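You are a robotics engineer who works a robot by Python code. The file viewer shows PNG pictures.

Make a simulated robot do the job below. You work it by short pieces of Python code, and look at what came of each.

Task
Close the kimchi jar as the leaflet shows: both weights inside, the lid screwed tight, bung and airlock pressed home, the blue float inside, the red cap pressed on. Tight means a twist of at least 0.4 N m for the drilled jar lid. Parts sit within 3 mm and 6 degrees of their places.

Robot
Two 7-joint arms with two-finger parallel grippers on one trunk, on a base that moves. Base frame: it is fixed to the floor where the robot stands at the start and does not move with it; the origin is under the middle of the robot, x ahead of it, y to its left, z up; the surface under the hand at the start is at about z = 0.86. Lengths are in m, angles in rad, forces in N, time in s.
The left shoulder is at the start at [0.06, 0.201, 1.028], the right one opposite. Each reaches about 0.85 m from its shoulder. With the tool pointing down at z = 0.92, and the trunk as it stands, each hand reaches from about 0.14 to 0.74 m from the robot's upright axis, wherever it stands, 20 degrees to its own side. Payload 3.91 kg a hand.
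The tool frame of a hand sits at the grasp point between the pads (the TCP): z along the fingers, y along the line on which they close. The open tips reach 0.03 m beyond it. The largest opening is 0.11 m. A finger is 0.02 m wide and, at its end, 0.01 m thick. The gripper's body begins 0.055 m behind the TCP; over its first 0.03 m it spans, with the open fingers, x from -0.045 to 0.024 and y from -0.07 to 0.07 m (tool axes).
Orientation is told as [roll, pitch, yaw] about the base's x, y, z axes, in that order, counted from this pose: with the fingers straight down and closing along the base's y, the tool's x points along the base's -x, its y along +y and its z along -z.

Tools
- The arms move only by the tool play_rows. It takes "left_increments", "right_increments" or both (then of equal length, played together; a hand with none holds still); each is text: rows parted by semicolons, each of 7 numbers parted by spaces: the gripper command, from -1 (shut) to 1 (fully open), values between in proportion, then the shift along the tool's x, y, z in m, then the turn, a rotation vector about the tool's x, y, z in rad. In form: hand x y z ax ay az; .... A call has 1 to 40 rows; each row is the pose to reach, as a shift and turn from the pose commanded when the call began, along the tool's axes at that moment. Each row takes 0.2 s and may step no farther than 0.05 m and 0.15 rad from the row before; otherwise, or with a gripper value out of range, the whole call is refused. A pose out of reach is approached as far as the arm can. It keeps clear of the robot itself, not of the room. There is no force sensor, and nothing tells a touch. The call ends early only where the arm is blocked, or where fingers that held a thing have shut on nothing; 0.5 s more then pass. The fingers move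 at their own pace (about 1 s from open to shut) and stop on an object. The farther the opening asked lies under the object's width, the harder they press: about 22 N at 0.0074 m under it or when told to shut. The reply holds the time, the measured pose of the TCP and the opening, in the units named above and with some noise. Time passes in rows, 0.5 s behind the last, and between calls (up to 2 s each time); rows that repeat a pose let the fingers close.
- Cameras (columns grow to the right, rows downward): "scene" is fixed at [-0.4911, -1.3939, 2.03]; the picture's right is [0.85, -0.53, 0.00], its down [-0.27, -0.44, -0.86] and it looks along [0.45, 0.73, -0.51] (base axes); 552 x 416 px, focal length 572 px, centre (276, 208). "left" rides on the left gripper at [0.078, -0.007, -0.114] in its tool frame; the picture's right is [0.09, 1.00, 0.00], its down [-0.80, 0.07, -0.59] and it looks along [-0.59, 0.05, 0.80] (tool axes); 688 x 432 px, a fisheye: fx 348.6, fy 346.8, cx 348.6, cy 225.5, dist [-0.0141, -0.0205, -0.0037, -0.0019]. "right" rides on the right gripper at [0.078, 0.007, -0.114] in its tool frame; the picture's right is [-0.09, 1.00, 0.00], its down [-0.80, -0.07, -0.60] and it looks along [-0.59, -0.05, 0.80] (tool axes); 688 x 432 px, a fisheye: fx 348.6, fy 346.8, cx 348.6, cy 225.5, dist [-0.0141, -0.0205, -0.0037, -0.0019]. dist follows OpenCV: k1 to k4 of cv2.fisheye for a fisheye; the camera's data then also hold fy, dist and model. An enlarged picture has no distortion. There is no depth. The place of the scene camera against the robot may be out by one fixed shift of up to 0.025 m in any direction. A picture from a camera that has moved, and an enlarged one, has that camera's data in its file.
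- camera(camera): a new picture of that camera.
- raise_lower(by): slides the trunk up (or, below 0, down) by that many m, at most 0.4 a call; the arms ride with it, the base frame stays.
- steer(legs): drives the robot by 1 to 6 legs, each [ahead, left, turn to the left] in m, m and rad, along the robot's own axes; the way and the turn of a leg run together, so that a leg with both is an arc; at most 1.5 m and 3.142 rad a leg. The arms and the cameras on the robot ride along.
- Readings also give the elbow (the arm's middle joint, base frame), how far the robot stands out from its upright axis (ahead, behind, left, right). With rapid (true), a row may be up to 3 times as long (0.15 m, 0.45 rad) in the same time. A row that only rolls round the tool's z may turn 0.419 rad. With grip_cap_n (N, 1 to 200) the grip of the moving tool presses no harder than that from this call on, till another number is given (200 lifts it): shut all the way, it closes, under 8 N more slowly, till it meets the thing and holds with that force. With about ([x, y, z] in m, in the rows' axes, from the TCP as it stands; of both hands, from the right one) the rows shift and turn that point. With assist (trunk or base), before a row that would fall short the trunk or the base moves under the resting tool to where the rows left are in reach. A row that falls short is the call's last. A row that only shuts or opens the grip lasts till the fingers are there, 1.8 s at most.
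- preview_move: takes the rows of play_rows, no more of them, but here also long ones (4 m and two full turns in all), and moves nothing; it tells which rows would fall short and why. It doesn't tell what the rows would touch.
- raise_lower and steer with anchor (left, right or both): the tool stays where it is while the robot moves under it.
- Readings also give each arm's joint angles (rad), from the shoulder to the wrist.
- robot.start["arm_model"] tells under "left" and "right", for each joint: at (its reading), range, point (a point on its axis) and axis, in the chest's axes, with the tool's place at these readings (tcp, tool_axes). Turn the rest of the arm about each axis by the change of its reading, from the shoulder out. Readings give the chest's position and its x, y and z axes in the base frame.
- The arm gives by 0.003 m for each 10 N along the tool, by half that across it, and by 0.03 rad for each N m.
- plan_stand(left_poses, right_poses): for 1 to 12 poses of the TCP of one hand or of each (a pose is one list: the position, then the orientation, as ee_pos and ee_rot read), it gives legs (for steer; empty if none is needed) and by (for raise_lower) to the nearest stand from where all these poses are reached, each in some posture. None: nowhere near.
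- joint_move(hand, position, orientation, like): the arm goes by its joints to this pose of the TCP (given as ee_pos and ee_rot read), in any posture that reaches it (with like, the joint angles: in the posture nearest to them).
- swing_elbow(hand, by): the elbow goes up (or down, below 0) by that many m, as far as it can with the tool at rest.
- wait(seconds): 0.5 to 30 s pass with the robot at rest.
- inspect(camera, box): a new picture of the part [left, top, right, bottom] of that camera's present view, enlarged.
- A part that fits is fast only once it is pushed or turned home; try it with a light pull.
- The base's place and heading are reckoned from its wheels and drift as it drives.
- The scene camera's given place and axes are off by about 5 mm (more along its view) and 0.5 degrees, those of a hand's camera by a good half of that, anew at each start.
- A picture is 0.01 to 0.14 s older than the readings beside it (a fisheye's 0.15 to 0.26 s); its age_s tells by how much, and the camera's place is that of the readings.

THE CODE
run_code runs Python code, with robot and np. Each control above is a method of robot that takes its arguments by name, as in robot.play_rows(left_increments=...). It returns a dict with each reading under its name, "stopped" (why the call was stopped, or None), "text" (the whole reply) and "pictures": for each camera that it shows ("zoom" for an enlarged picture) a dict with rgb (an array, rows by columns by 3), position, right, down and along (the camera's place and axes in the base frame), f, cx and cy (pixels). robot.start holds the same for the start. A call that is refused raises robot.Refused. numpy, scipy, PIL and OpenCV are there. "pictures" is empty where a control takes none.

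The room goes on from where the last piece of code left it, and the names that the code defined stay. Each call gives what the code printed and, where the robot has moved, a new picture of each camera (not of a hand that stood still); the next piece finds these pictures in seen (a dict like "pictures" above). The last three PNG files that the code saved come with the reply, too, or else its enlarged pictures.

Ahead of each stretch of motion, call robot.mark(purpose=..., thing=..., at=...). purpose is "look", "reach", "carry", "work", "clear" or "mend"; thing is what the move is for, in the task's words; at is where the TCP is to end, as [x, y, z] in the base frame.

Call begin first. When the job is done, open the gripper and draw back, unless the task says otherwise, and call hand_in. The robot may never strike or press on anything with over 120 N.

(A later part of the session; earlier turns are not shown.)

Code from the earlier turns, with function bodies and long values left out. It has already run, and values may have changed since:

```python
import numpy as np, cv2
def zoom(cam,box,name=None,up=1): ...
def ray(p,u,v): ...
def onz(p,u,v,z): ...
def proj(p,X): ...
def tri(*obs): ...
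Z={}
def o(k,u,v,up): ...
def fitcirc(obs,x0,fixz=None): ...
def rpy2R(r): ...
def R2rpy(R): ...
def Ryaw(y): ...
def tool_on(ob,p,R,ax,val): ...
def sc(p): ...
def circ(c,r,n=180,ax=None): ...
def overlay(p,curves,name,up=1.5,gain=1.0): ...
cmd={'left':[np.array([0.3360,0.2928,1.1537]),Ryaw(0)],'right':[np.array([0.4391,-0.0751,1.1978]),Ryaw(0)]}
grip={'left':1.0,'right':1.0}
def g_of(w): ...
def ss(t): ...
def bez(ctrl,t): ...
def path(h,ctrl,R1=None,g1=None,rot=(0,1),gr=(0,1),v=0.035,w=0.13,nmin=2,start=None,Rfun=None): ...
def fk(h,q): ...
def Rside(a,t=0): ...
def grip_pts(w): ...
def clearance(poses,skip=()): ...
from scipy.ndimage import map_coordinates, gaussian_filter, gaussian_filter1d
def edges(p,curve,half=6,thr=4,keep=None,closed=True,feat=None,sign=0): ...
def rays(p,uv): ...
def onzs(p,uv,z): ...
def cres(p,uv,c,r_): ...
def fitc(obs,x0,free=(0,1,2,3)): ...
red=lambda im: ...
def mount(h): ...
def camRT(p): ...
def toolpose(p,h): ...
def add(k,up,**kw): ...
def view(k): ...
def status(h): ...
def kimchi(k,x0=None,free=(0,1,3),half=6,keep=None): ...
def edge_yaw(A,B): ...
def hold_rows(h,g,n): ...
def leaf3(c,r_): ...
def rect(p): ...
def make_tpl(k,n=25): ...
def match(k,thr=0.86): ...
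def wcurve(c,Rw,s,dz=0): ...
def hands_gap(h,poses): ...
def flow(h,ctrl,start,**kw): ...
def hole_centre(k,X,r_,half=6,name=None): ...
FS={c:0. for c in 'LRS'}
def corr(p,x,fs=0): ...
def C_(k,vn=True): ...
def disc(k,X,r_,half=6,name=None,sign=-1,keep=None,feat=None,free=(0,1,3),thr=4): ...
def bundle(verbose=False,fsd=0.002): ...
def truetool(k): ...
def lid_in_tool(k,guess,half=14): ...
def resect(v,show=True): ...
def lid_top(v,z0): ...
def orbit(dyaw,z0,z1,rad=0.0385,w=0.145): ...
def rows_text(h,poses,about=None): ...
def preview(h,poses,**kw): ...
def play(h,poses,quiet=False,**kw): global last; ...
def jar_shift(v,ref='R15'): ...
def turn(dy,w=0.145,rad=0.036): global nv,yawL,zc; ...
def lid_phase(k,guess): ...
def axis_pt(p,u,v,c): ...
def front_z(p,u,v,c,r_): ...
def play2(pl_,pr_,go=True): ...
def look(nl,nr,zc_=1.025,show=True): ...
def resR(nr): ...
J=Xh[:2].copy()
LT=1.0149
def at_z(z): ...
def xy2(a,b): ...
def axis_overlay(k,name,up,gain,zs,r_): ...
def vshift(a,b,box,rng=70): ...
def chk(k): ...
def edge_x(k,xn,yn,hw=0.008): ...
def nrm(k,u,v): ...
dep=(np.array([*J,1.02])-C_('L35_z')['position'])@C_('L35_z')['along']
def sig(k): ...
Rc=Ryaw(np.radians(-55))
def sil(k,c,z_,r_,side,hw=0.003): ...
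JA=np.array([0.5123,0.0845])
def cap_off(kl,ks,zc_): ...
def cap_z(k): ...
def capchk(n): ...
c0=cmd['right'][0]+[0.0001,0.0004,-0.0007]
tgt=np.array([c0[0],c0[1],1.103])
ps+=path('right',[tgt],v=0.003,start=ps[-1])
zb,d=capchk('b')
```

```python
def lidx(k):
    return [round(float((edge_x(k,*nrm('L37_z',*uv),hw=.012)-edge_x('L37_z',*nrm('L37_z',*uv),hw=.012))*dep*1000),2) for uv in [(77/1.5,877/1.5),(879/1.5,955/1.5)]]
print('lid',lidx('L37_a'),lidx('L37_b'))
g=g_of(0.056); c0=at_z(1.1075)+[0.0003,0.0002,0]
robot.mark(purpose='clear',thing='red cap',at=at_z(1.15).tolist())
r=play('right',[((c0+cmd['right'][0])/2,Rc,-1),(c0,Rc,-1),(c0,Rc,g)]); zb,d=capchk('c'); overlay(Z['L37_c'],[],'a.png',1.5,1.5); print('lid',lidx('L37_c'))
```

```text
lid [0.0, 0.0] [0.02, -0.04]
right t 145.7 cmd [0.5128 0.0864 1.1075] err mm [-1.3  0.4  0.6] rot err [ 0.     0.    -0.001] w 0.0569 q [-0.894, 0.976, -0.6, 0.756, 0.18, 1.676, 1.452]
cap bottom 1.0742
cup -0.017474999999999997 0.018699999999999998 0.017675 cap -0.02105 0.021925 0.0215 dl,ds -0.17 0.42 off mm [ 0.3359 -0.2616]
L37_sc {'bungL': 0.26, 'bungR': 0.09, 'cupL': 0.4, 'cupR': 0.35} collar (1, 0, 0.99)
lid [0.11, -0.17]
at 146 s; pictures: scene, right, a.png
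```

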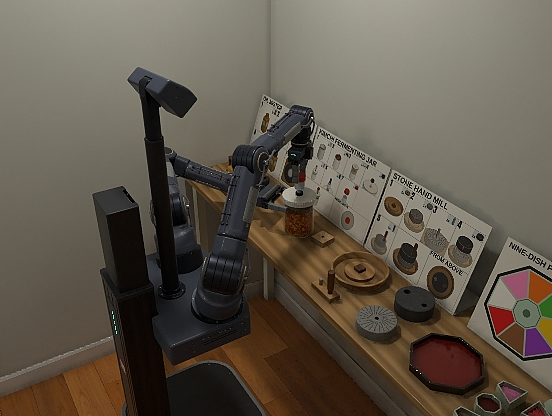

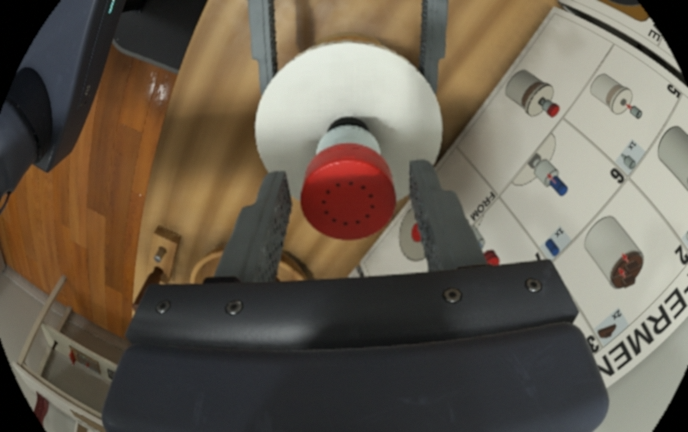

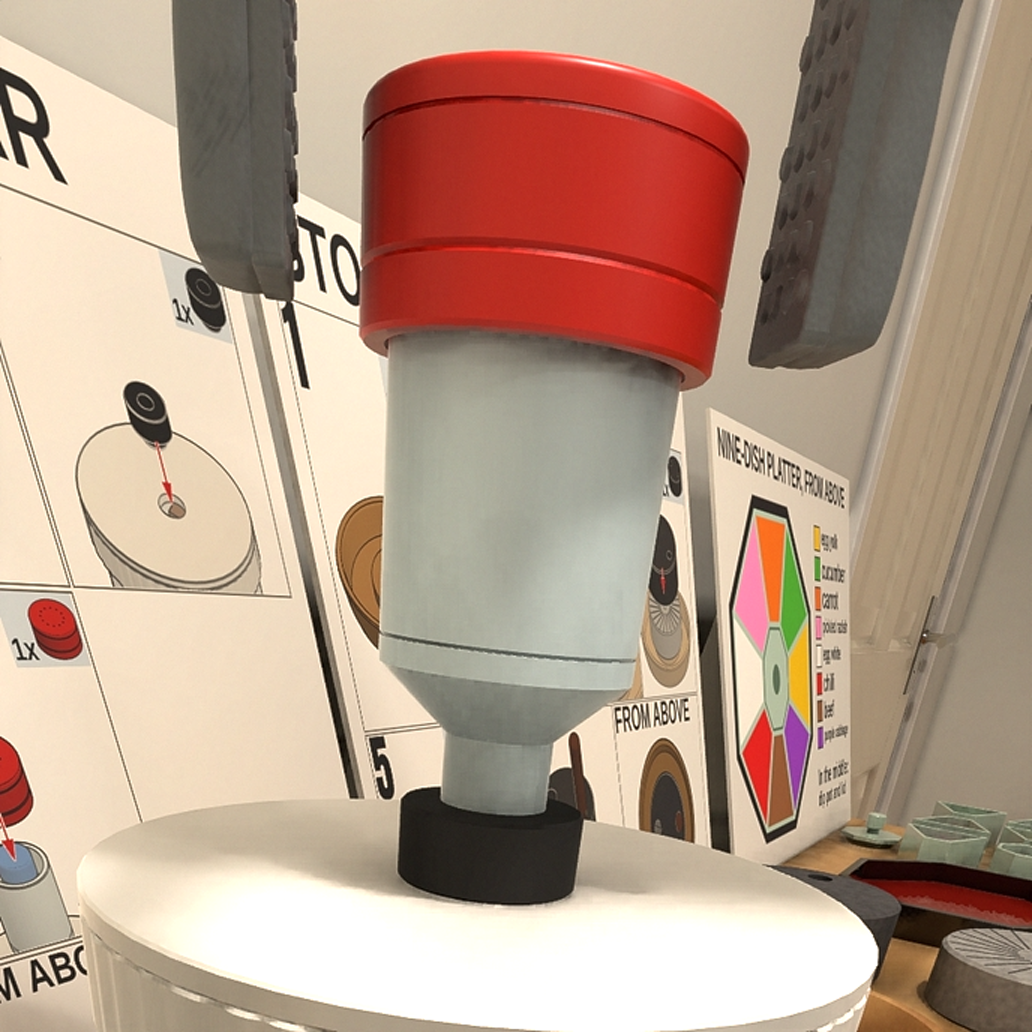

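```python
def withcam(k,refk='L35_z'):
    q=dict(C_(refk)); p=Z[k]; q.update(rgb=p['rgb'],f=p['f']*(1+FS['L']),cx=p['cx'],cy=p['cy']); return q
def fit_on(q,X,r_,half,sign,keep=None,free=(0,1,3),n=180):
    x=np.array([*X,r_])
    for hf in(half,3,2.5): e=edges(q,circ(x[:3],x[3],n),half=hf,sign=sign,keep=keep); x,m,nn=fitc([(q,e)],x,free)
    return x,m,nn
cp=C_('L35_z')['position']; hh=J-cp[:2]; hh/=np.linalg.norm(hh); nn_=np.array([hh[1],-hh[0]])
def ld(x): return np.round([(x[:2]-J)@nn_*1000,(x[:2]-J)@hh*1000],2)
for k in ['L31_z','L35_z']:
    x,m,n=fit_on(withcam(k),[*J,LT],.0093,6,1); print(k,'hole',ld(x),x[3],m,n)
for k in ['L31_jar','L32_jar','L33_jar','L34_jar','L35_jar','L36_jar','L37_jar']:
    x,m,n=fit_on(withcam(k),[*J,LT],.0603,4,-1,keep=lambda X,uv:abs((X[:2]-J)@nn_)>0.035 and (X[:2]-J)@hh>-.025,free=(0,1)); print(k,'lid',ld(x),m,n)
Z['L38_jar']=zoom('left',[195,0,505,200]); x,m,n=fit_on(withcam('L38_jar'),[*J,LT],.0603,4,-1,keep=lambda X,uv:abs((X[:2]-J)@nn_)>0.035 and (X[:2]-J)@hh>-.025,free=(0,1)); print('now lid',ld(x),m,n)
def sil2(q,z_,r_,hw=.0012):
    out=[]
    for side in(-1,1):
        s=side*r_+np.linspace(-hw,hw,241); g=cv2.cvtColor(q['rgb'],cv2.COLOR_RGB2GRAY).astype(float); pr=0
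        for dz in np.linspace(-.0008,.0008,9):
            uv=proj(q,np.array([*J,z_+dz])+s[:,None]*np.array([*nn_,0])); pr=pr+map_coordinates(g,[uv[:,1]-.5,uv[:,0]-.5],order=3)
        out.append(s[np.abs(gaussian_filter1d(pr,10,order=1)).argmax()])
    return round((out[0]+out[1])*500,2),round((out[1]-out[0])*1000,2)
Z['L38_z']=zoom('left',[300,10,400,110]); overlay(Z['L38_z'],[],'a.png',1.5,1.5)
for k in ['L32_z','L32_z2','L33_z','L34_z','L35_a','L35_b','L35_d','L35_e','L35_g','L35_h','L35_j','L35_k','L35_m','L36_s','L37_sa','L37_sb','L37_sc','L38_z']:
    print(k,'bung',sil2(withcam(k),LT+(.002 if k<'L33' else .005),.014),'collar',sil2(withcam(k),1.032,.008) if k>'L34' else '')
```

```text
L31_z hole [-0.01 -1.21] 0.00930128563132778 0.24 180
L35_z hole [-0.07 -0.73] 0.009264536671487628 0.02 180
L31_jar lid [-0.08 -0.93] 0.22 41
L32_jar lid [-0.11 -1.02] 0.25 41
L33_jar lid [-0.13 -0.91] 0.26 41
L34_jar lid [-0.2  -1.02] 0.26 36
L35_jar lid [-0.18 -0.81] 0.28 40
L36_jar lid [-0.29  0.1 ] 0.73 49
L37_jar lid [-0.37  0.14] 0.52 43
now lid [-0.53  0.13] 0.34 45
L32_z bung (np.float64(-0.23), np.float64(27.67)) collar 
L32_z2 bung (np.float64(-0.04), np.float64(28.09)) collar 
L33_z bung (np.float64(-0.06), np.float64(28.06)) collar 
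L34_z bung (np.float64(-0.06), np.float64(28.05)) collar (np.float64(0.07), np.float64(15.92))
L35_a bung (np.float64(-0.06), np.float64(27.99)) collar (np.float64(0.03), np.float64(15.9))
L35_b bung (np.float64(-0.11), np.float64(27.97)) collar (np.float64(-0.08), np.float64(15.86))
L35_d bung (np.float64(-0.54), np.float64(28.0)) collar (np.float64(-0.52), np.float64(15.89))
L35_e bung (np.float64(-0.1), np.float64(27.91)) collar (np.float64(-0.04), np.float64(15.84))
L35_g bung (np.float64(-0.14), np.float64(27.87)) collar (np.float64(-0.12), np.float64(15.78))
L35_h bung (np.float64(-0.16), np.float64(27.91)) collar (np.float64(-0.19), np.float64(15.82))
L35_j bung (np.float64(-0.56), np.float64(27.92)) collar (np.float64(-0.62), np.float64(15.88))
L35_k bung (np.float64(-0.15), np.float64(27.87)) collar (np.float64(-0.11), np.float64(15.79))
L35_m bung (np.float64(-0.12), np.float64(27.82)) collar (np.float64(-0.05), np.float64(15.76))
L36_s bung (np.float64(-0.13), np.float64(27.8)) collar (np.float64(-0.04), np.float64(15.77))
L37_sa bung (np.float64(-0.13), np.float64(27.79)) collar (np.float64(-0.04), np.float64(15.77))
L37_sb bung (np.float64(0.12), np.float64(27.78)) collar (np.float64(0.25), np.float64(15.76))
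L37_sc bung (np.float64(0.07), np.float64(27.72)) collar (np.float64(0.11), np.float64(15.74))
L38_z bung (np.float64(0.1), np.float64(27.76)) collar (np.float64(0.14), np.float64(15.75))
at 146 s; pictures: a.png
```

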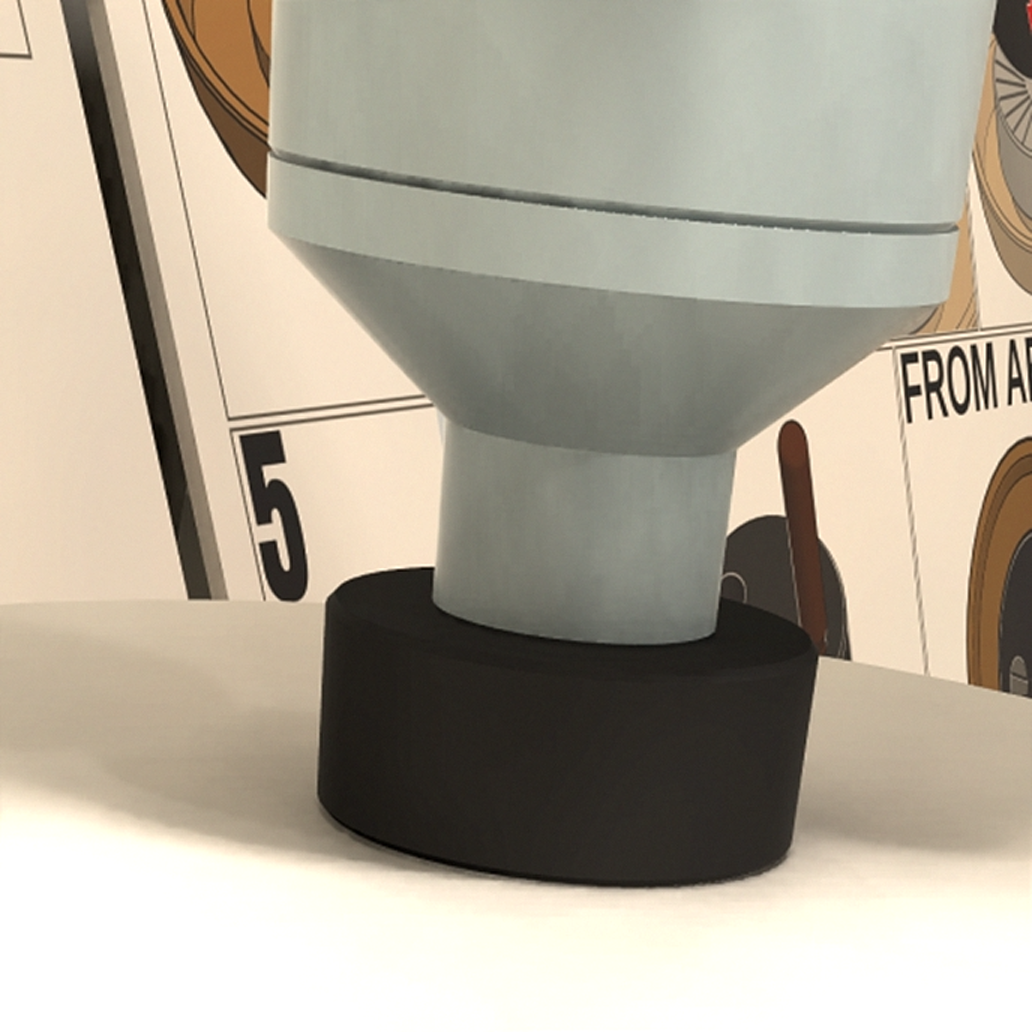

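```python
def cap_tool(k):
    p=C_(k,False); t,R=toolpose(Z[k],'right'); im=p['rgb'].astype(float); red=((im[...,0]>1.8*im[...,1])&(im[...,0]>40)).astype(np.uint8)
    red=cv2.morphologyEx(red,cv2.MORPH_CLOSE,np.ones((31,31),np.uint8)); red=cv2.erode(red,np.ones((int(p['f']*.06)|1,)*2,np.uint8))
    s=p['f']*0.004; dog=(gaussian_filter(im[...,0],s*2.5)-gaussian_filter(im[...,0],s*.7))/gaussian_filter(im[...,0],s*2.5)*red
    n,lab,st_,cen=cv2.connectedComponentsWithStats((dog>0.45*dog.max()).astype(np.uint8)); return cen[1:]+.5,p,t,R
Z['R38_c']=zoom('right',[215,40,485,290],'a.png')
for k in['R36_lid','R38_c']:
    cen,p,t,R=cap_tool(k)
    if k=='R36_lid':
        X=np.array([tool_on((p,*c),t,R,2,0.017) for c in cen]); r0=np.linalg.norm(X-X.mean(0),axis=1).mean(); print(len(cen),X.mean(0),r0); c_ref=X.mean(0)
    else:
        for zz in np.arange(.016,.024,.0001):
            X=np.array([tool_on((p,*c),t,R,2,zz) for c in cen])
            if np.linalg.norm(X-X.mean(0),axis=1).mean()>r0: break
        c_now=X.mean(0); print(len(cen),c_now)
def stack(k):
    q=withcam(k); return {n:float(sil2(q,z_,r_)[0]) for n,z_,r_ in[('bung',LT+.005,.014),('collar',1.032,.008),('cup low',1.047,.0178),('cup high',1.067,.0178),('cap',1.0765,.0212),('cap top',1.086,.0212)]}
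for k in ['L37_z','L37_a','L37_b','L37_c']: print(k,stack(k))
```

```text
12 [-0.0022  0.      0.017 ] 0.010893136130290165
12 [-0.0037 -0.0006  0.016 ]
L37_z {'bung': -0.11, 'collar': -0.07, 'cup low': 0.35, 'cup high': 0.15, 'cap': 0.73, 'cap top': -0.9}
L37_a {'bung': -0.1, 'collar': -0.04, 'cup low': 0.18, 'cup high': 0.21, 'cap': 0.47, 'cap top': 0.51}
L37_b {'bung': 0.13, 'collar': 0.29, 'cup low': 0.57, 'cup high': 0.62, 'cap': 0.62, 'cap top': 0.68}
L37_c {'bung': 0.08, 'collar': 0.13, 'cup low': 0.45, 'cup high': 0.24, 'cap': 0.16, 'cap top': 0.17}
at 146 s; pictures: a.png
```

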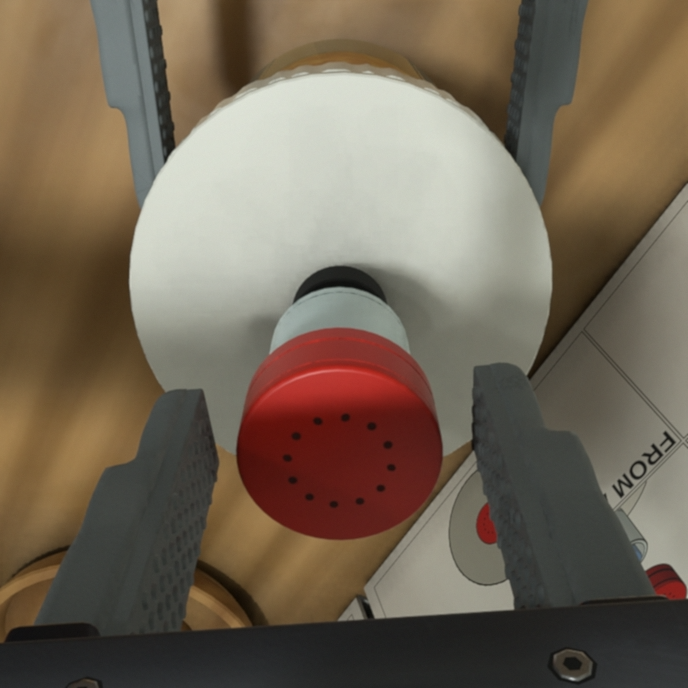

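```python
def st(n):
    k='L39_'+n; Z[k]=zoom('left',[220,0,500,8]); Z[k+'z']=zoom('left',[270,0,440,60]); Z['S_'+n]=zoom('scene',[280,168,320,203])
    q=withcam(k+'z'); g=cv2.cvtColor(q['rgb'],cv2.COLOR_RGB2GRAY).astype(float); zs=np.linspace(1.02,1.05,601)
    uv=proj(q,np.stack([np.full(601,JA[0]-hh[0]*.008),np.full(601,JA[1]-hh[1]*.008),zs],1)); pr=map_coordinates(g,[uv[:,1]-.5,uv[:,0]-.5],order=1)
    zc_=zs[gaussian_filter1d(pr,3,order=1).argmax()]; dz=zc_-ZC0 if n!='0' else 0
    out={m:float(sil2(q,z_+dz,r_,.0018)[0]) for m,z_,r_ in[('bung',LT+.005,.014),('collar',1.032,.008)]}; out['cap']=float(sil2(withcam(k),1.0752+dz,.0212,.0018)[0])
    sl,ns=sil('S_'+n,JA,LT+.006+dz,.014,-1,.002); sr,_=sil('S_'+n,JA,LT+.006+dz,.014,1,.002); out['scene']=round(float(sl+sr)*500,2)
    print(n,'collar z',round(zc_,4),'up mm',round(dz*1000,2),out); return zc_,out
ZC0,_=st('0')
for k,zz in [('S7_j',.006),('S8_j',.006),('S12_j',.006)]:
    sl,ns=sil(k,JA,LT+zz,.014,-1,.002); sr,_=sil(k,JA,LT+zz,.014,1,.002); l1,_=sil(k,JA,LT-.001,.0603,-1,.002); l2,_=sil(k,JA,LT-.001,.0603,1,.002); print(k,'bung',round((sl+sr)*500,2),'lid',round((l1+l2)*500,2))
Z['S17_j']=zoom('scene',[265,160,335,212]); k='S17_j'; sl,ns=sil(k,JA,LT+zz,.014,-1,.002); sr,_=sil(k,JA,LT+zz,.014,1,.002); l1,_=sil(k,JA,LT-.001,.0603,-1,.002); l2,_=sil(k,JA,LT-.001,.0603,1,.002); print(k,'bung',round((sl+sr)*500,2),'lid',round((l1+l2)*500,2))
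c0=cmd['right'][0]+Rc@np.array([0,-0.0002,0])+[0,0,0.001]
robot.mark(purpose='mend',thing='bung, airlock and red cap',at=c0.tolist())
r=play('right',[(c0,Rc,g_of(.048)),(c0,Rc,-1),(c0,Rc,-1)],grip_cap_n=16); st('1')
```

```text
0 collar z 1.0456 up mm 0 {'bung': 0.07, 'collar': 0.12, 'cap': 0.15, 'scene': 0.15}
S7_j bung -0.87 lid -0.78
S8_j bung -0.87 lid -0.78
S12_j bung 0.03 lid 0.34
S17_j bung 0.29 lid 0.53
right t 147.3 cmd [0.5126 0.0862 1.1085] err mm [-1.8  0.9  1.9] rot err [-0.002  0.001 -0.001] w 0.0418 q [-0.892, 0.979, -0.6, 0.744, 0.178, 1.688, 1.452]
1 collar z 1.0456 up mm 0.0 {'bung': 0.07, 'collar': 0.1, 'cap': 0.62, 'scene': 0.15}
at 147 s; pictures: scene, right, left, 367_zoom.png, 368_zoom.png, 369_zoom.png
```

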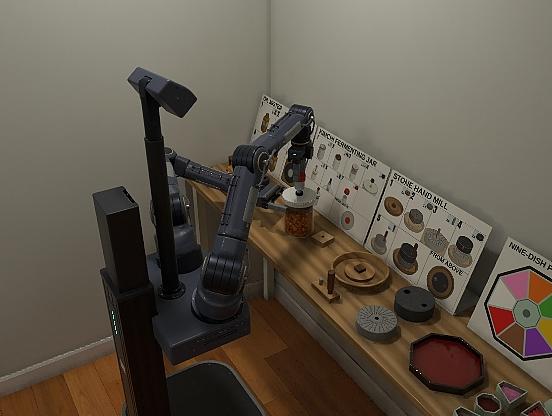

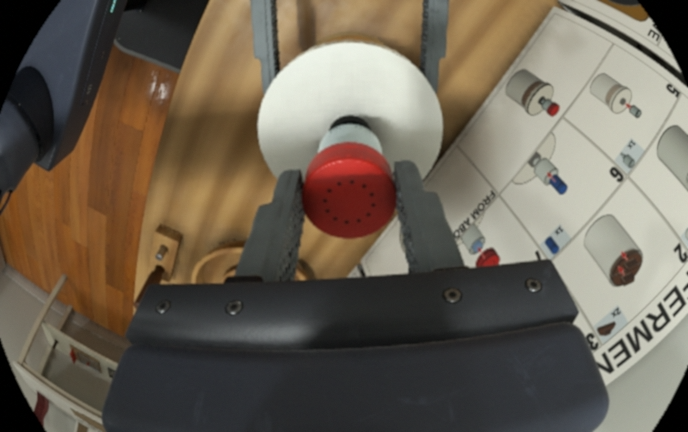

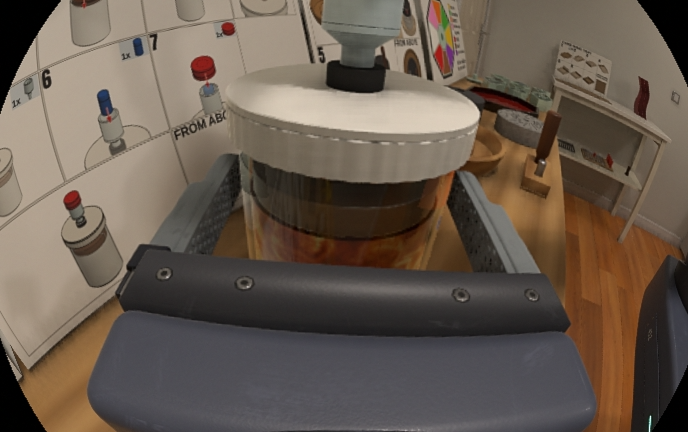

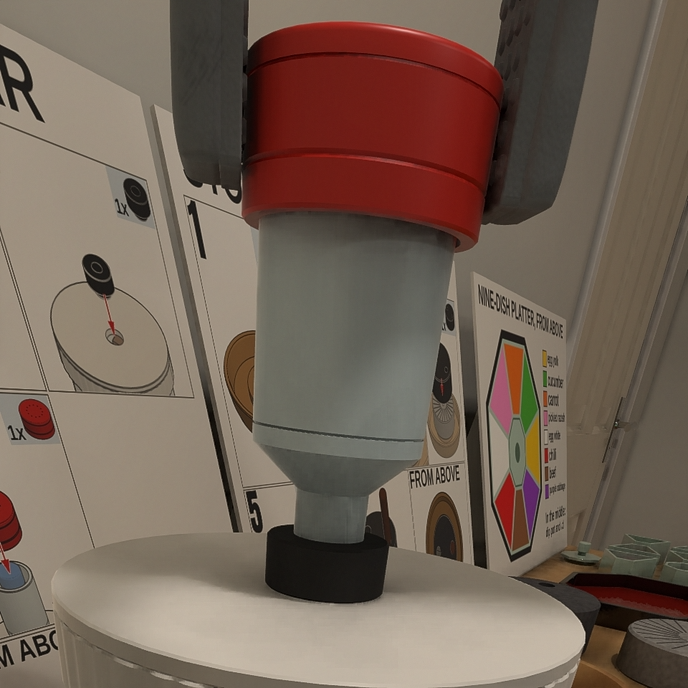

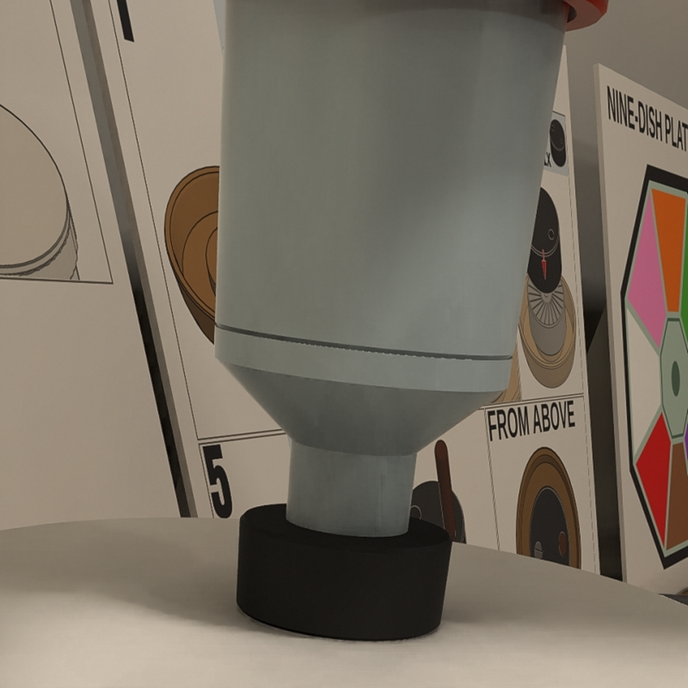

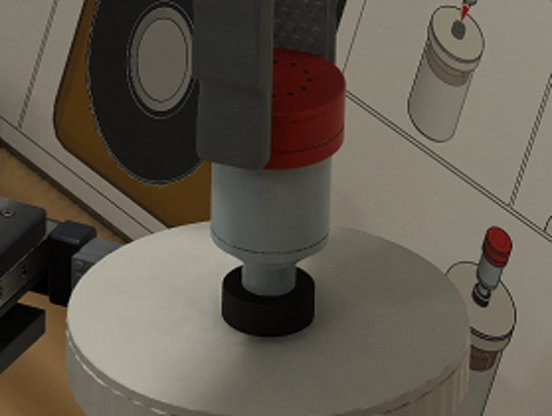

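```python
def collar_z(k):
    q=withcam(k); g=cv2.cvtColor(q['rgb'],cv2.COLOR_RGB2GRAY).astype(float); zs=np.linspace(1.02,1.062,841)
    uv=proj(q,np.stack([np.full(841,JA[0]-hh[0]*.008),np.full(841,JA[1]-hh[1]*.008),zs],1)); pr=gaussian_filter1d(map_coordinates(g,[uv[:,1]-.5,uv[:,0]-.5],order=1),2)
    i=gaussian_filter1d(pr,40).argmin(); thr=pr[i]*1.0+22
    return float(zs[i+np.argmax(pr[i:]>thr)])
ZC0=collar_z('L39_0z'); print(ZC0,collar_z('L39_1z'),collar_z('L35_h'),collar_z('L35_z'))
def capz2(k):
    p=withcam(k); zs=np.linspace(1.065,1.105,801); uv=proj(p,np.stack([np.full(801,JA[0]-hh[0]*.0213),np.full(801,JA[1]-hh[1]*.0213),zs],1)); im=p['rgb'].astype(float)
    pr=map_coordinates(im[...,0]-im[...,1],[uv[:,1]-.5,uv[:,0]-.5],order=1); return float(zs[np.argmax(pr>0.6*np.percentile(pr,90))])
CZ0=capz2('L39_0')
def st(n,new=True):
    k='L39_'+n
    if new: Z[k]=zoom('left',[220,0,500,8]); Z[k+'z']=zoom('left',[270,0,440,60]); Z['S_'+n]=zoom('scene',[280,168,320,203])
    q=withcam(k+'z'); dz=collar_z(k+'z')-ZC0; dc=capz2(k)-CZ0
    out={m:float(sil2(q,z_+dz,r_,.0018)[0]) for m,z_,r_ in[('bung',LT+.005,.014),('collar',1.032,.008)]}; out['cap']=float(sil2(withcam(k),1.0752+dc,.0212,.0018)[0])
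    sl,ns=sil('S_'+n,JA,LT+.006+dz,.014,-1,.002); sr,_=sil('S_'+n,JA,LT+.006+dz,.014,1,.002); out['Sbung']=round(float(sl+sr)*500,2)
    out['Scup']=round(float(sil('S_'+n,JA,1.053+dz,.018,1,.002)[0]-.018)*1000,2); out['Scap']=round(float(sil('S_'+n,JA,1.084+dc,.0213,1,.002)[0]-.0213)*1000,2)
    out['up']=round(dz*1000,2); out['capup']=round(dc*1000,2); print(n,out); overlay(Z[k],[],'a.png',1.2,1.5); return out
st('0',False);st('1',False)
robot.mark(purpose='mend',thing='red cap',at=at_z(1.107).tolist())
ps=path('right',[at_z(1.14)],v=0.012); ps+=path('right',[at_z(1.1165)],v=0.008,start=ps[-1]); ps+=[ps[-1]]
r=play('right',ps); s=st('2')
```

```text
1.0259 1.0259 1.0276 1.04135
0 {'bung': 0.07, 'collar': 0.12, 'cap': 0.15, 'Sbung': 0.15, 'Scup': -0.15, 'Scap': 0.22, 'up': 0.0, 'capup': 0.0}
1 {'bung': 0.07, 'collar': 0.1, 'cap': 0.53, 'Sbung': 0.15, 'Scup': -0.13, 'Scap': -0.13, 'up': 0.0, 'capup': 1.1}
right t 150.1 cmd [0.5126 0.0862 1.1165] err mm [-1.   1.1  0.3] rot err [-0.004 -0.    -0.001] w 0.0418 q [-0.885, 0.983, -0.593, 0.705, 0.175, 1.717, 1.457]
2 {'bung': 0.07, 'collar': 0.12, 'cap': 0.5, 'Sbung': 0.18, 'Scup': -0.13, 'Scap': 0.07, 'up': 0.0, 'capup': 8.0}
at 150 s; pictures: scene, right, left, a.png
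```

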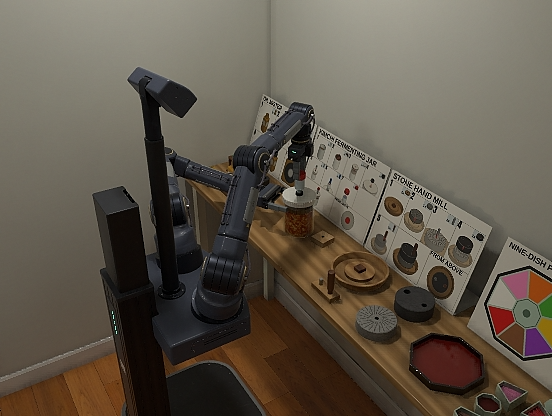

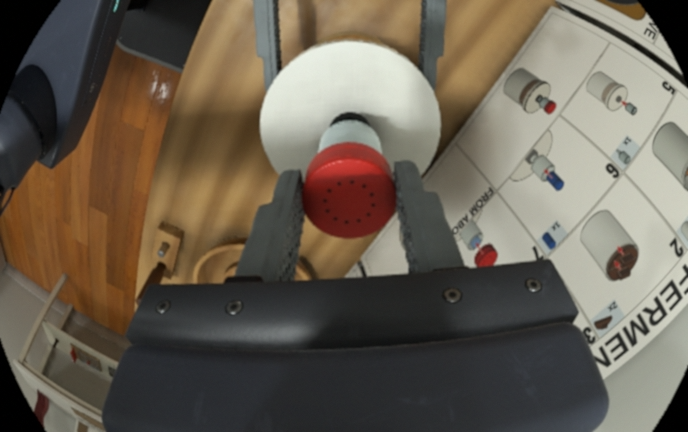

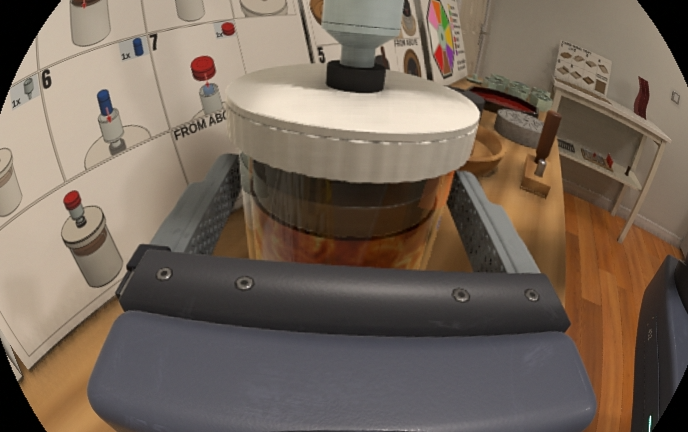

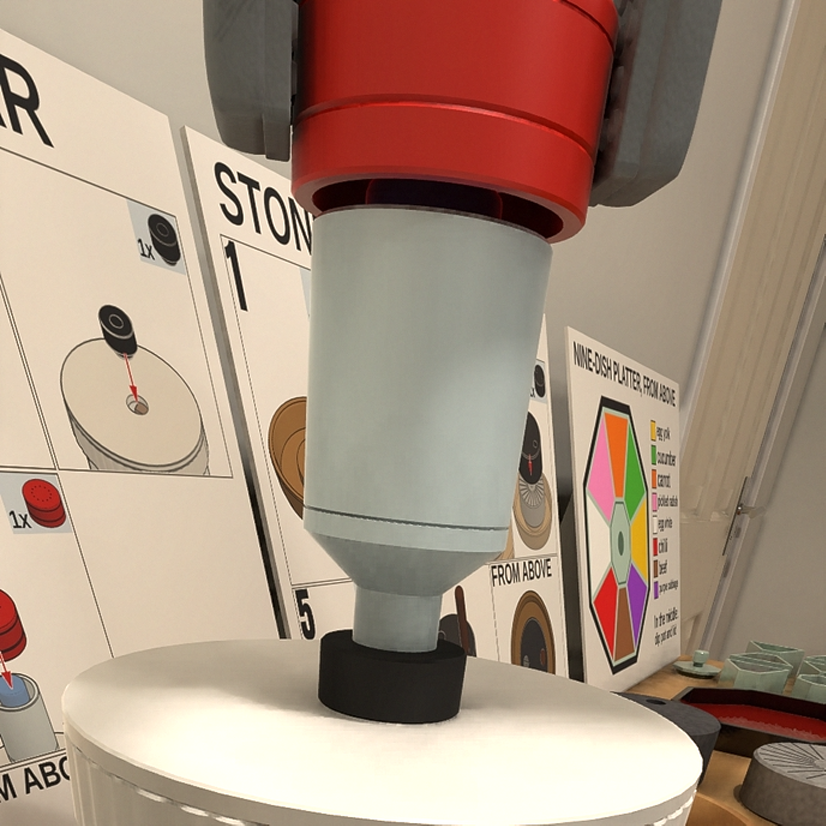

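```python
c0=cmd['right'][0]+[0.00045,0.00025,-0.0008]
ps=[(c0,Rc,-1)]; ps+=path('right',[np.array([c0[0],c0[1],1.1105])],v=0.003,start=ps[-1])
r=play('right',ps); s=st('3')
```

```text
right t 151.3 cmd [0.5131 0.0865 1.1105] err mm [-1.9  0.3  4.6] rot err [-0.003 -0.001 -0.001] w 0.0418 q [-0.887, 0.983, -0.593, 0.719, 0.173, 1.703, 1.456]
3 {'bung': 0.08, 'collar': 0.19, 'cap': -0.57, 'Sbung': 0.18, 'Scup': -0.13, 'Scap': 0.18, 'up': -0.05, 'capup': 5.6}
at 151 s; pictures: scene, left, a.png
```

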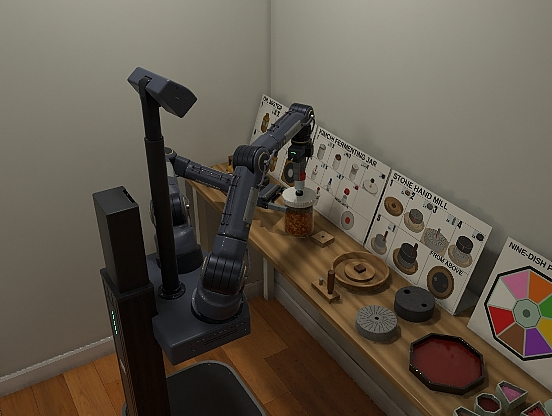

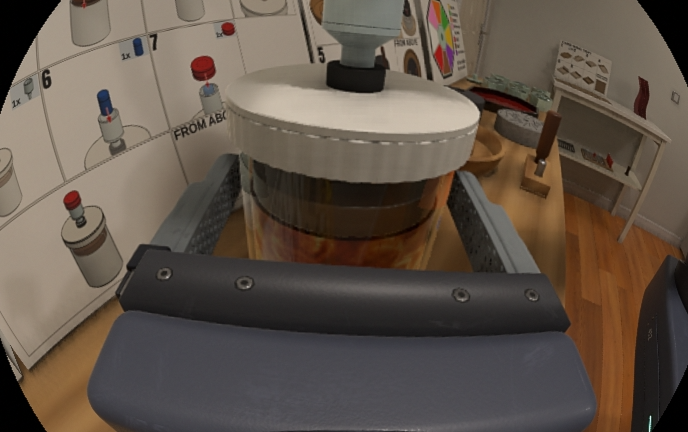

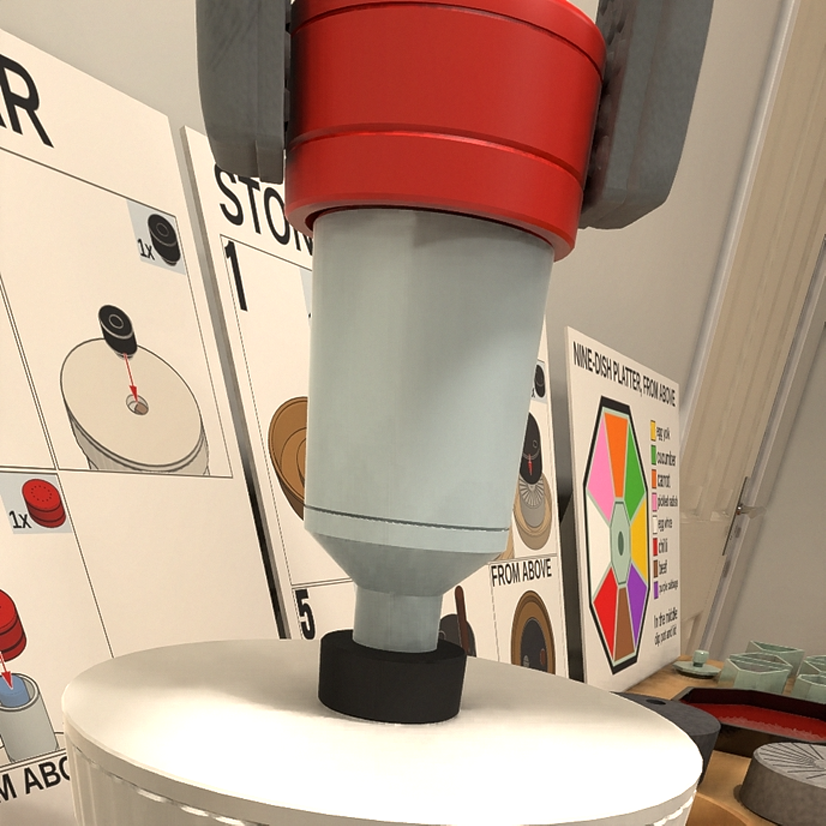

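```python
c0=at_z(1.1145)+[-0.0003,-0.00027,0]
r=play('right',[((c0+cmd['right'][0])/2,Rc,-1),(c0,Rc,-1),(c0,Rc,-1)]); s=st('4')
```

```text
right t 152.2 cmd [0.5128 0.0862 1.1145] err mm [-1.5 -0.7  1.9] rot err [-0.003  0.003 -0.001] w 0.0418 q [-0.885, 0.981, -0.592, 0.716, 0.173, 1.71, 1.456]
4 {'bung': 0.07, 'collar': 0.12, 'cap': -0.41, 'Sbung': 0.22, 'Scup': -0.15, 'Scap': 0.18, 'up': 0.0, 'capup': 5.55}
at 152 s; pictures: scene, left, a.png
```

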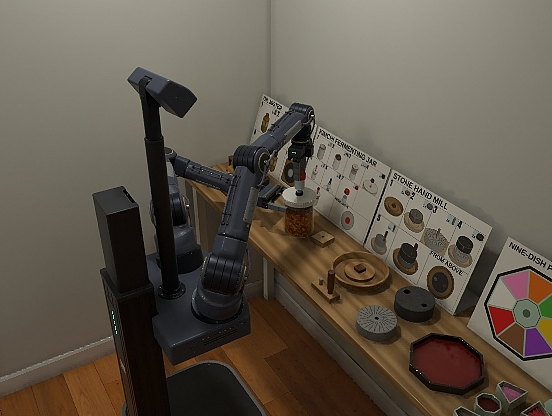

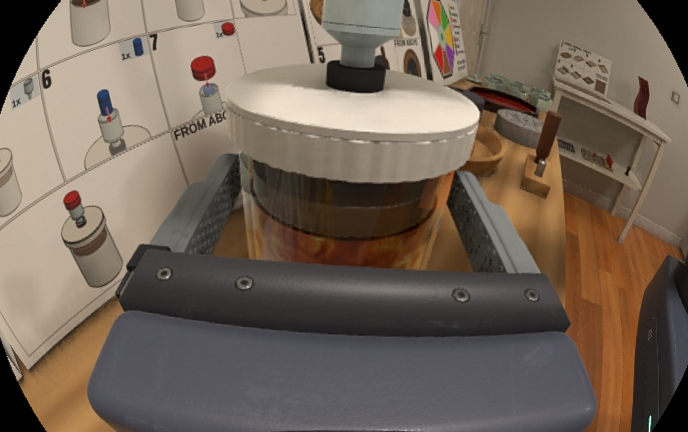

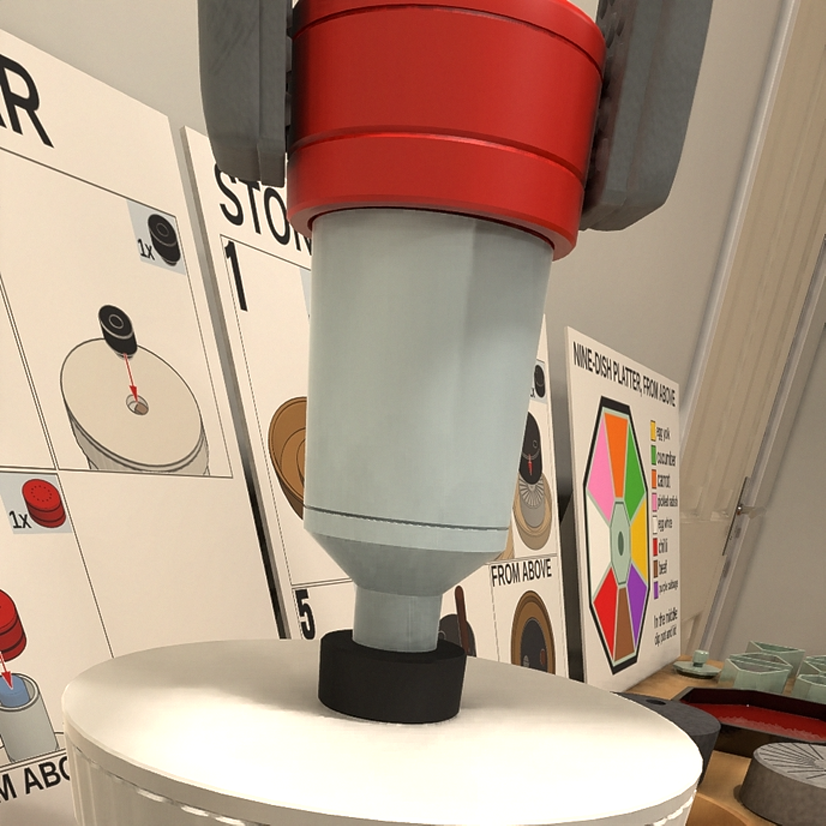

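```python
c0=at_z(1.1156)+[-0.0001,-0.0001,0]
r=play('right',[(c0,Rc,-1),(c0,Rc,-1)]); s=st('5')
```

```text
right t 152.7 cmd [0.5127 0.0861 1.1156] err mm [-1.4 -0.6  0.9] rot err [-0.004  0.004 -0.004] w 0.0418 q [-0.885, 0.981, -0.592, 0.716, 0.173, 1.71, 1.456]
5 {'bung': 0.07, 'collar': 0.11, 'cap': 0.32, 'Sbung': 0.23, 'Scup': -0.1, 'Scap': 0.03, 'up': 0.0, 'capup': 6.9}
at 153 s; pictures: scene, a.png
```

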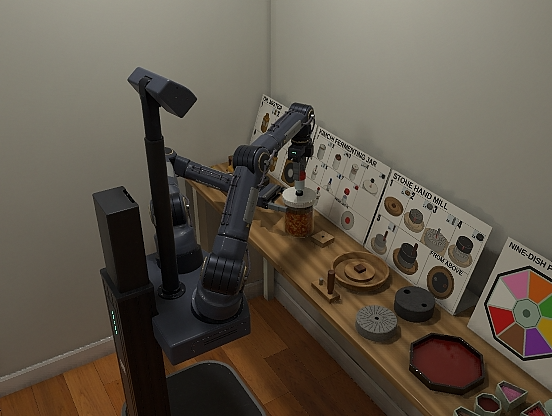

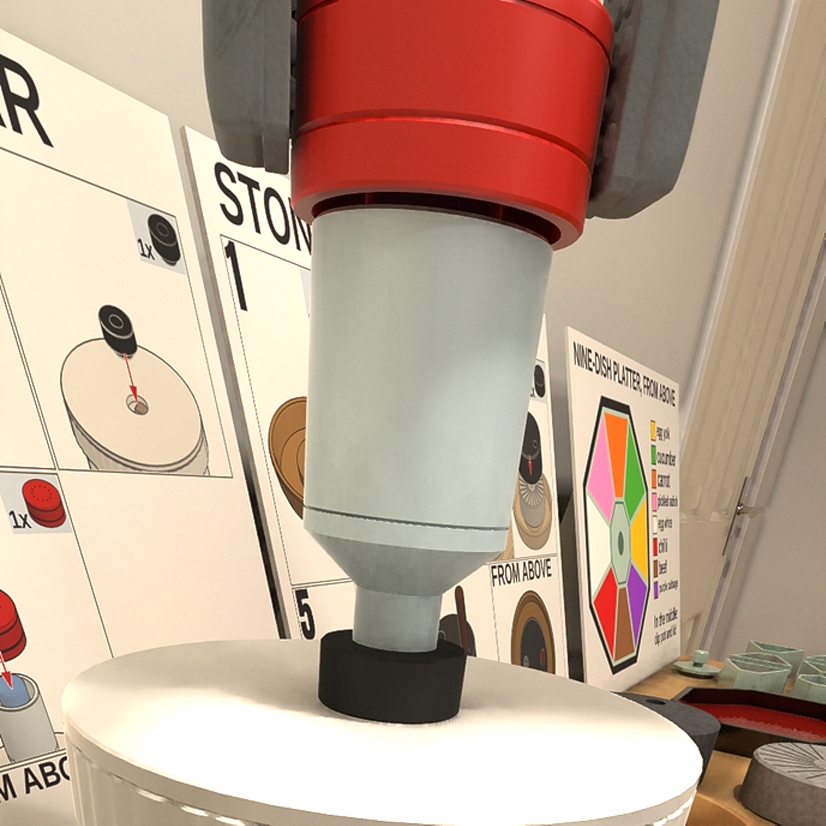

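```python
r=play('right',path('right',[at_z(1.1105)],v=0.003)); s=st('6')
```

```text
right t 153.9 cmd [0.5127 0.0861 1.1105] err mm [-1.9 -0.4  0.5] rot err [-0.005  0.002 -0.003] w 0.0418 q [-0.888, 0.979, -0.592, 0.735, 0.173, 1.693, 1.456]
6 {'bung': 0.07, 'collar': 0.11, 'cap': 0.21, 'Sbung': 0.26, 'Scup': -0.12, 'Scap': 0.03, 'up': 0.0, 'capup': 2.65}
at 154 s; pictures: scene, right, left, a.png
```

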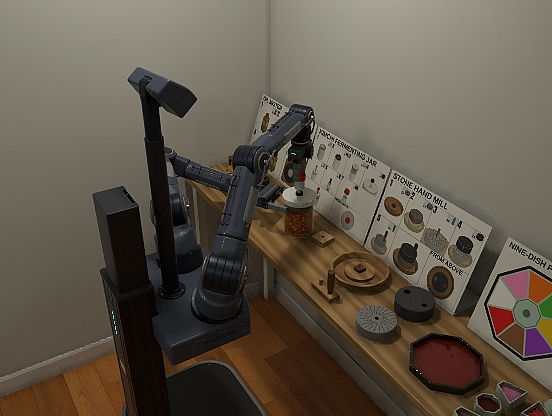

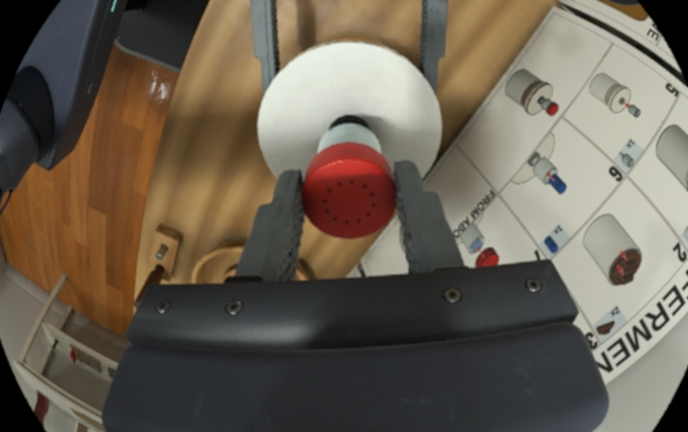

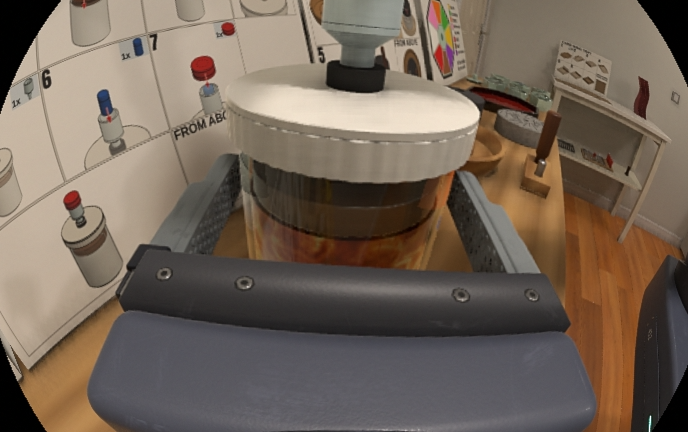

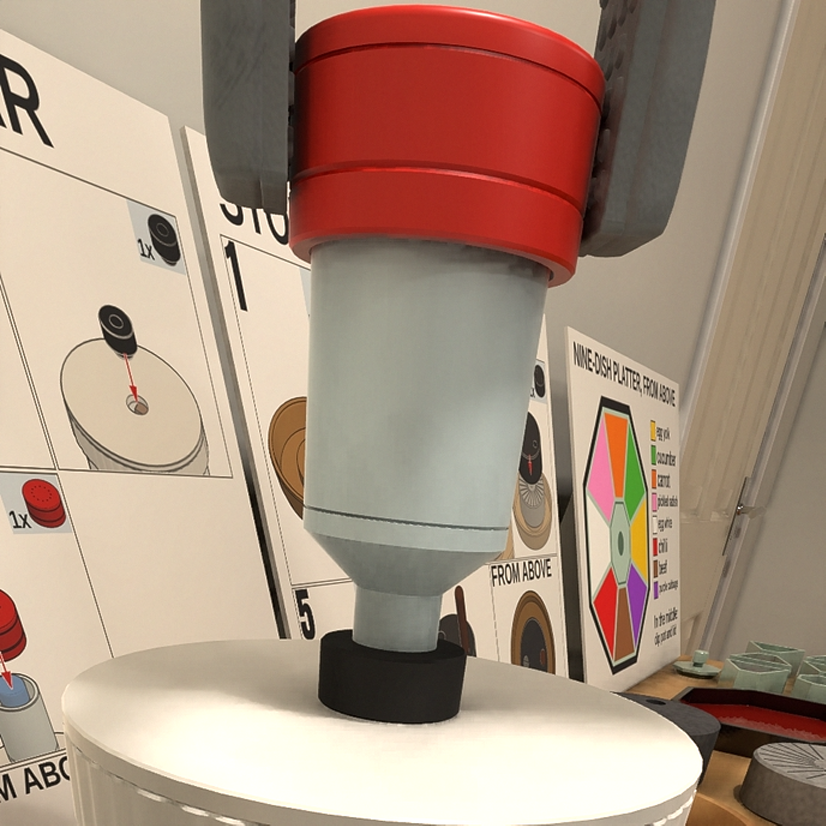

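```python
robot.mark(purpose='work',thing='red cap',at=at_z(1.108).tolist())
r=play('right',path('right',[at_z(1.107)],v=0.003)); s=st('7')
r=play('right',path('right',[at_z(1.103)+[0.00025,0.00005,0]],v=0.003)); s=st('8')
```

```text
right t 154.6 cmd [0.5127 0.0861 1.107 ] err mm [-1.7  0.9  3.6] rot err [-0.004 -0.001 -0.003] w 0.0418 q [-0.89, 0.976, -0.592, 0.747, 0.171, 1.682, 1.454]
7 {'bung': 0.05, 'collar': 0.06, 'cap': -0.29, 'Sbung': 0.27, 'Scup': -0.1, 'Scap': 0.27, 'up': 0.0, 'capup': 1.05}
right t 155.6 cmd [0.5129 0.0862 1.103 ] err mm [-0.7  0.1  5.8] rot err [-0.004 -0.001 -0.001] w 0.0419 q [-0.888, 0.979, -0.592, 0.747, 0.171, 1.681, 1.454]
8 {'bung': 0.06, 'collar': 0.13, 'cap': 0.5, 'Sbung': 0.31, 'Scup': -0.12, 'Scap': 0.32, 'up': 0.0, 'capup': 0.7}
at 156 s; pictures: scene, left, a.png
```

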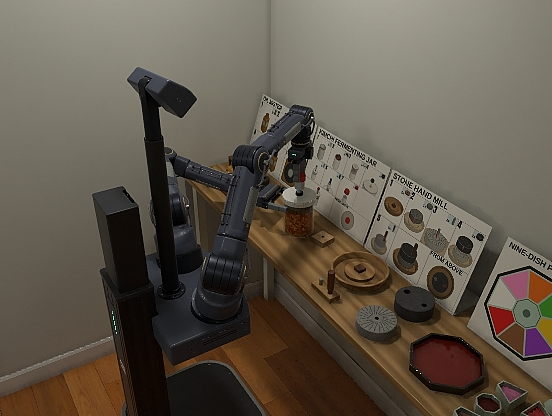

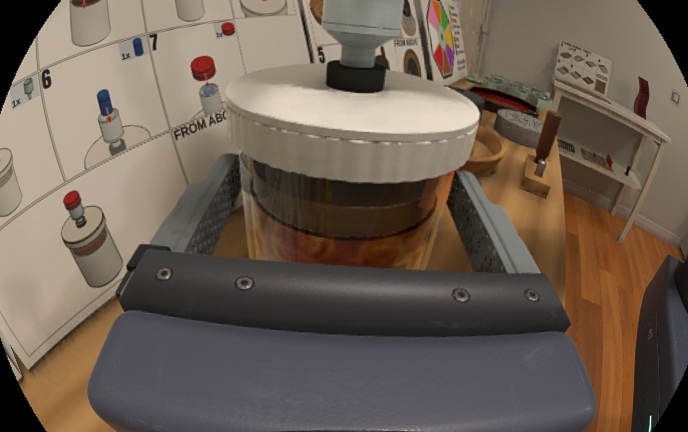

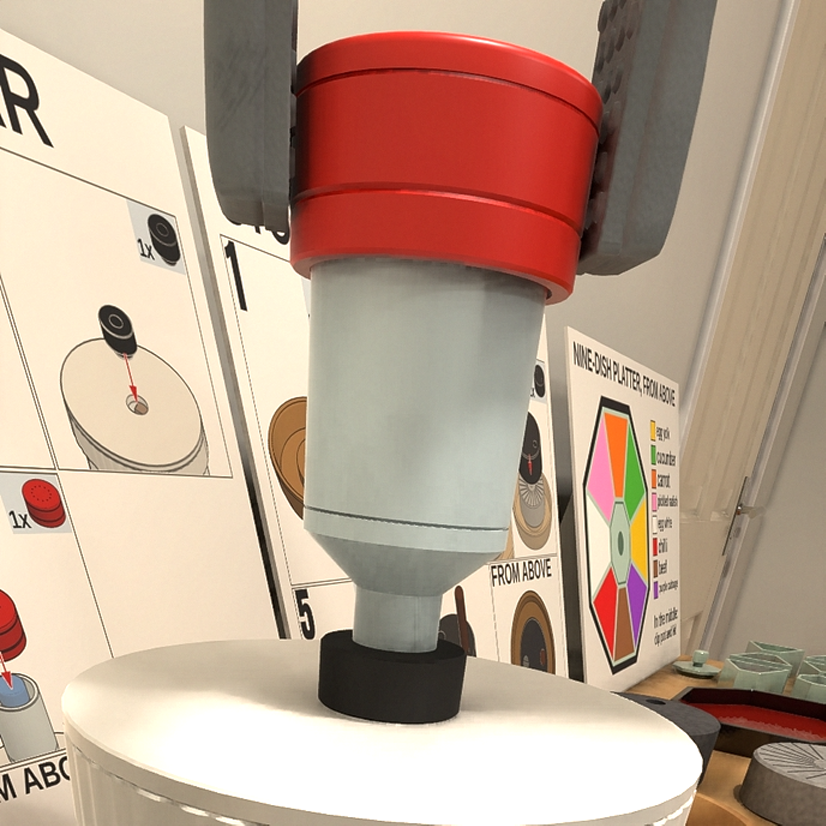

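```python
print(cmd['right'][0], grip)
st('9')
status('right'); status('left')
```

```text
[0.5129 0.0862 1.103 ] {'left': 0.7454545454545456, 'right': -1.0}
9 {'bung': 0.06, 'collar': 0.13, 'cap': 0.5, 'Sbung': 0.32, 'Scup': -0.13, 'Scap': 0.3, 'up': 0.0, 'capup': 0.7}
right tool by camera [0.5115 0.0864 1.1087] minus cmd mm [-1.5  0.2  5.7] rot [-0.0036  0.0006 -0.0031]
left tool by camera [0.4889 0.126  0.975 ] minus cmd mm [-1.4 -0.3  3. ] rot [-0.0011  0.003  -0.0004]
at 156 s; pictures: a.png
```

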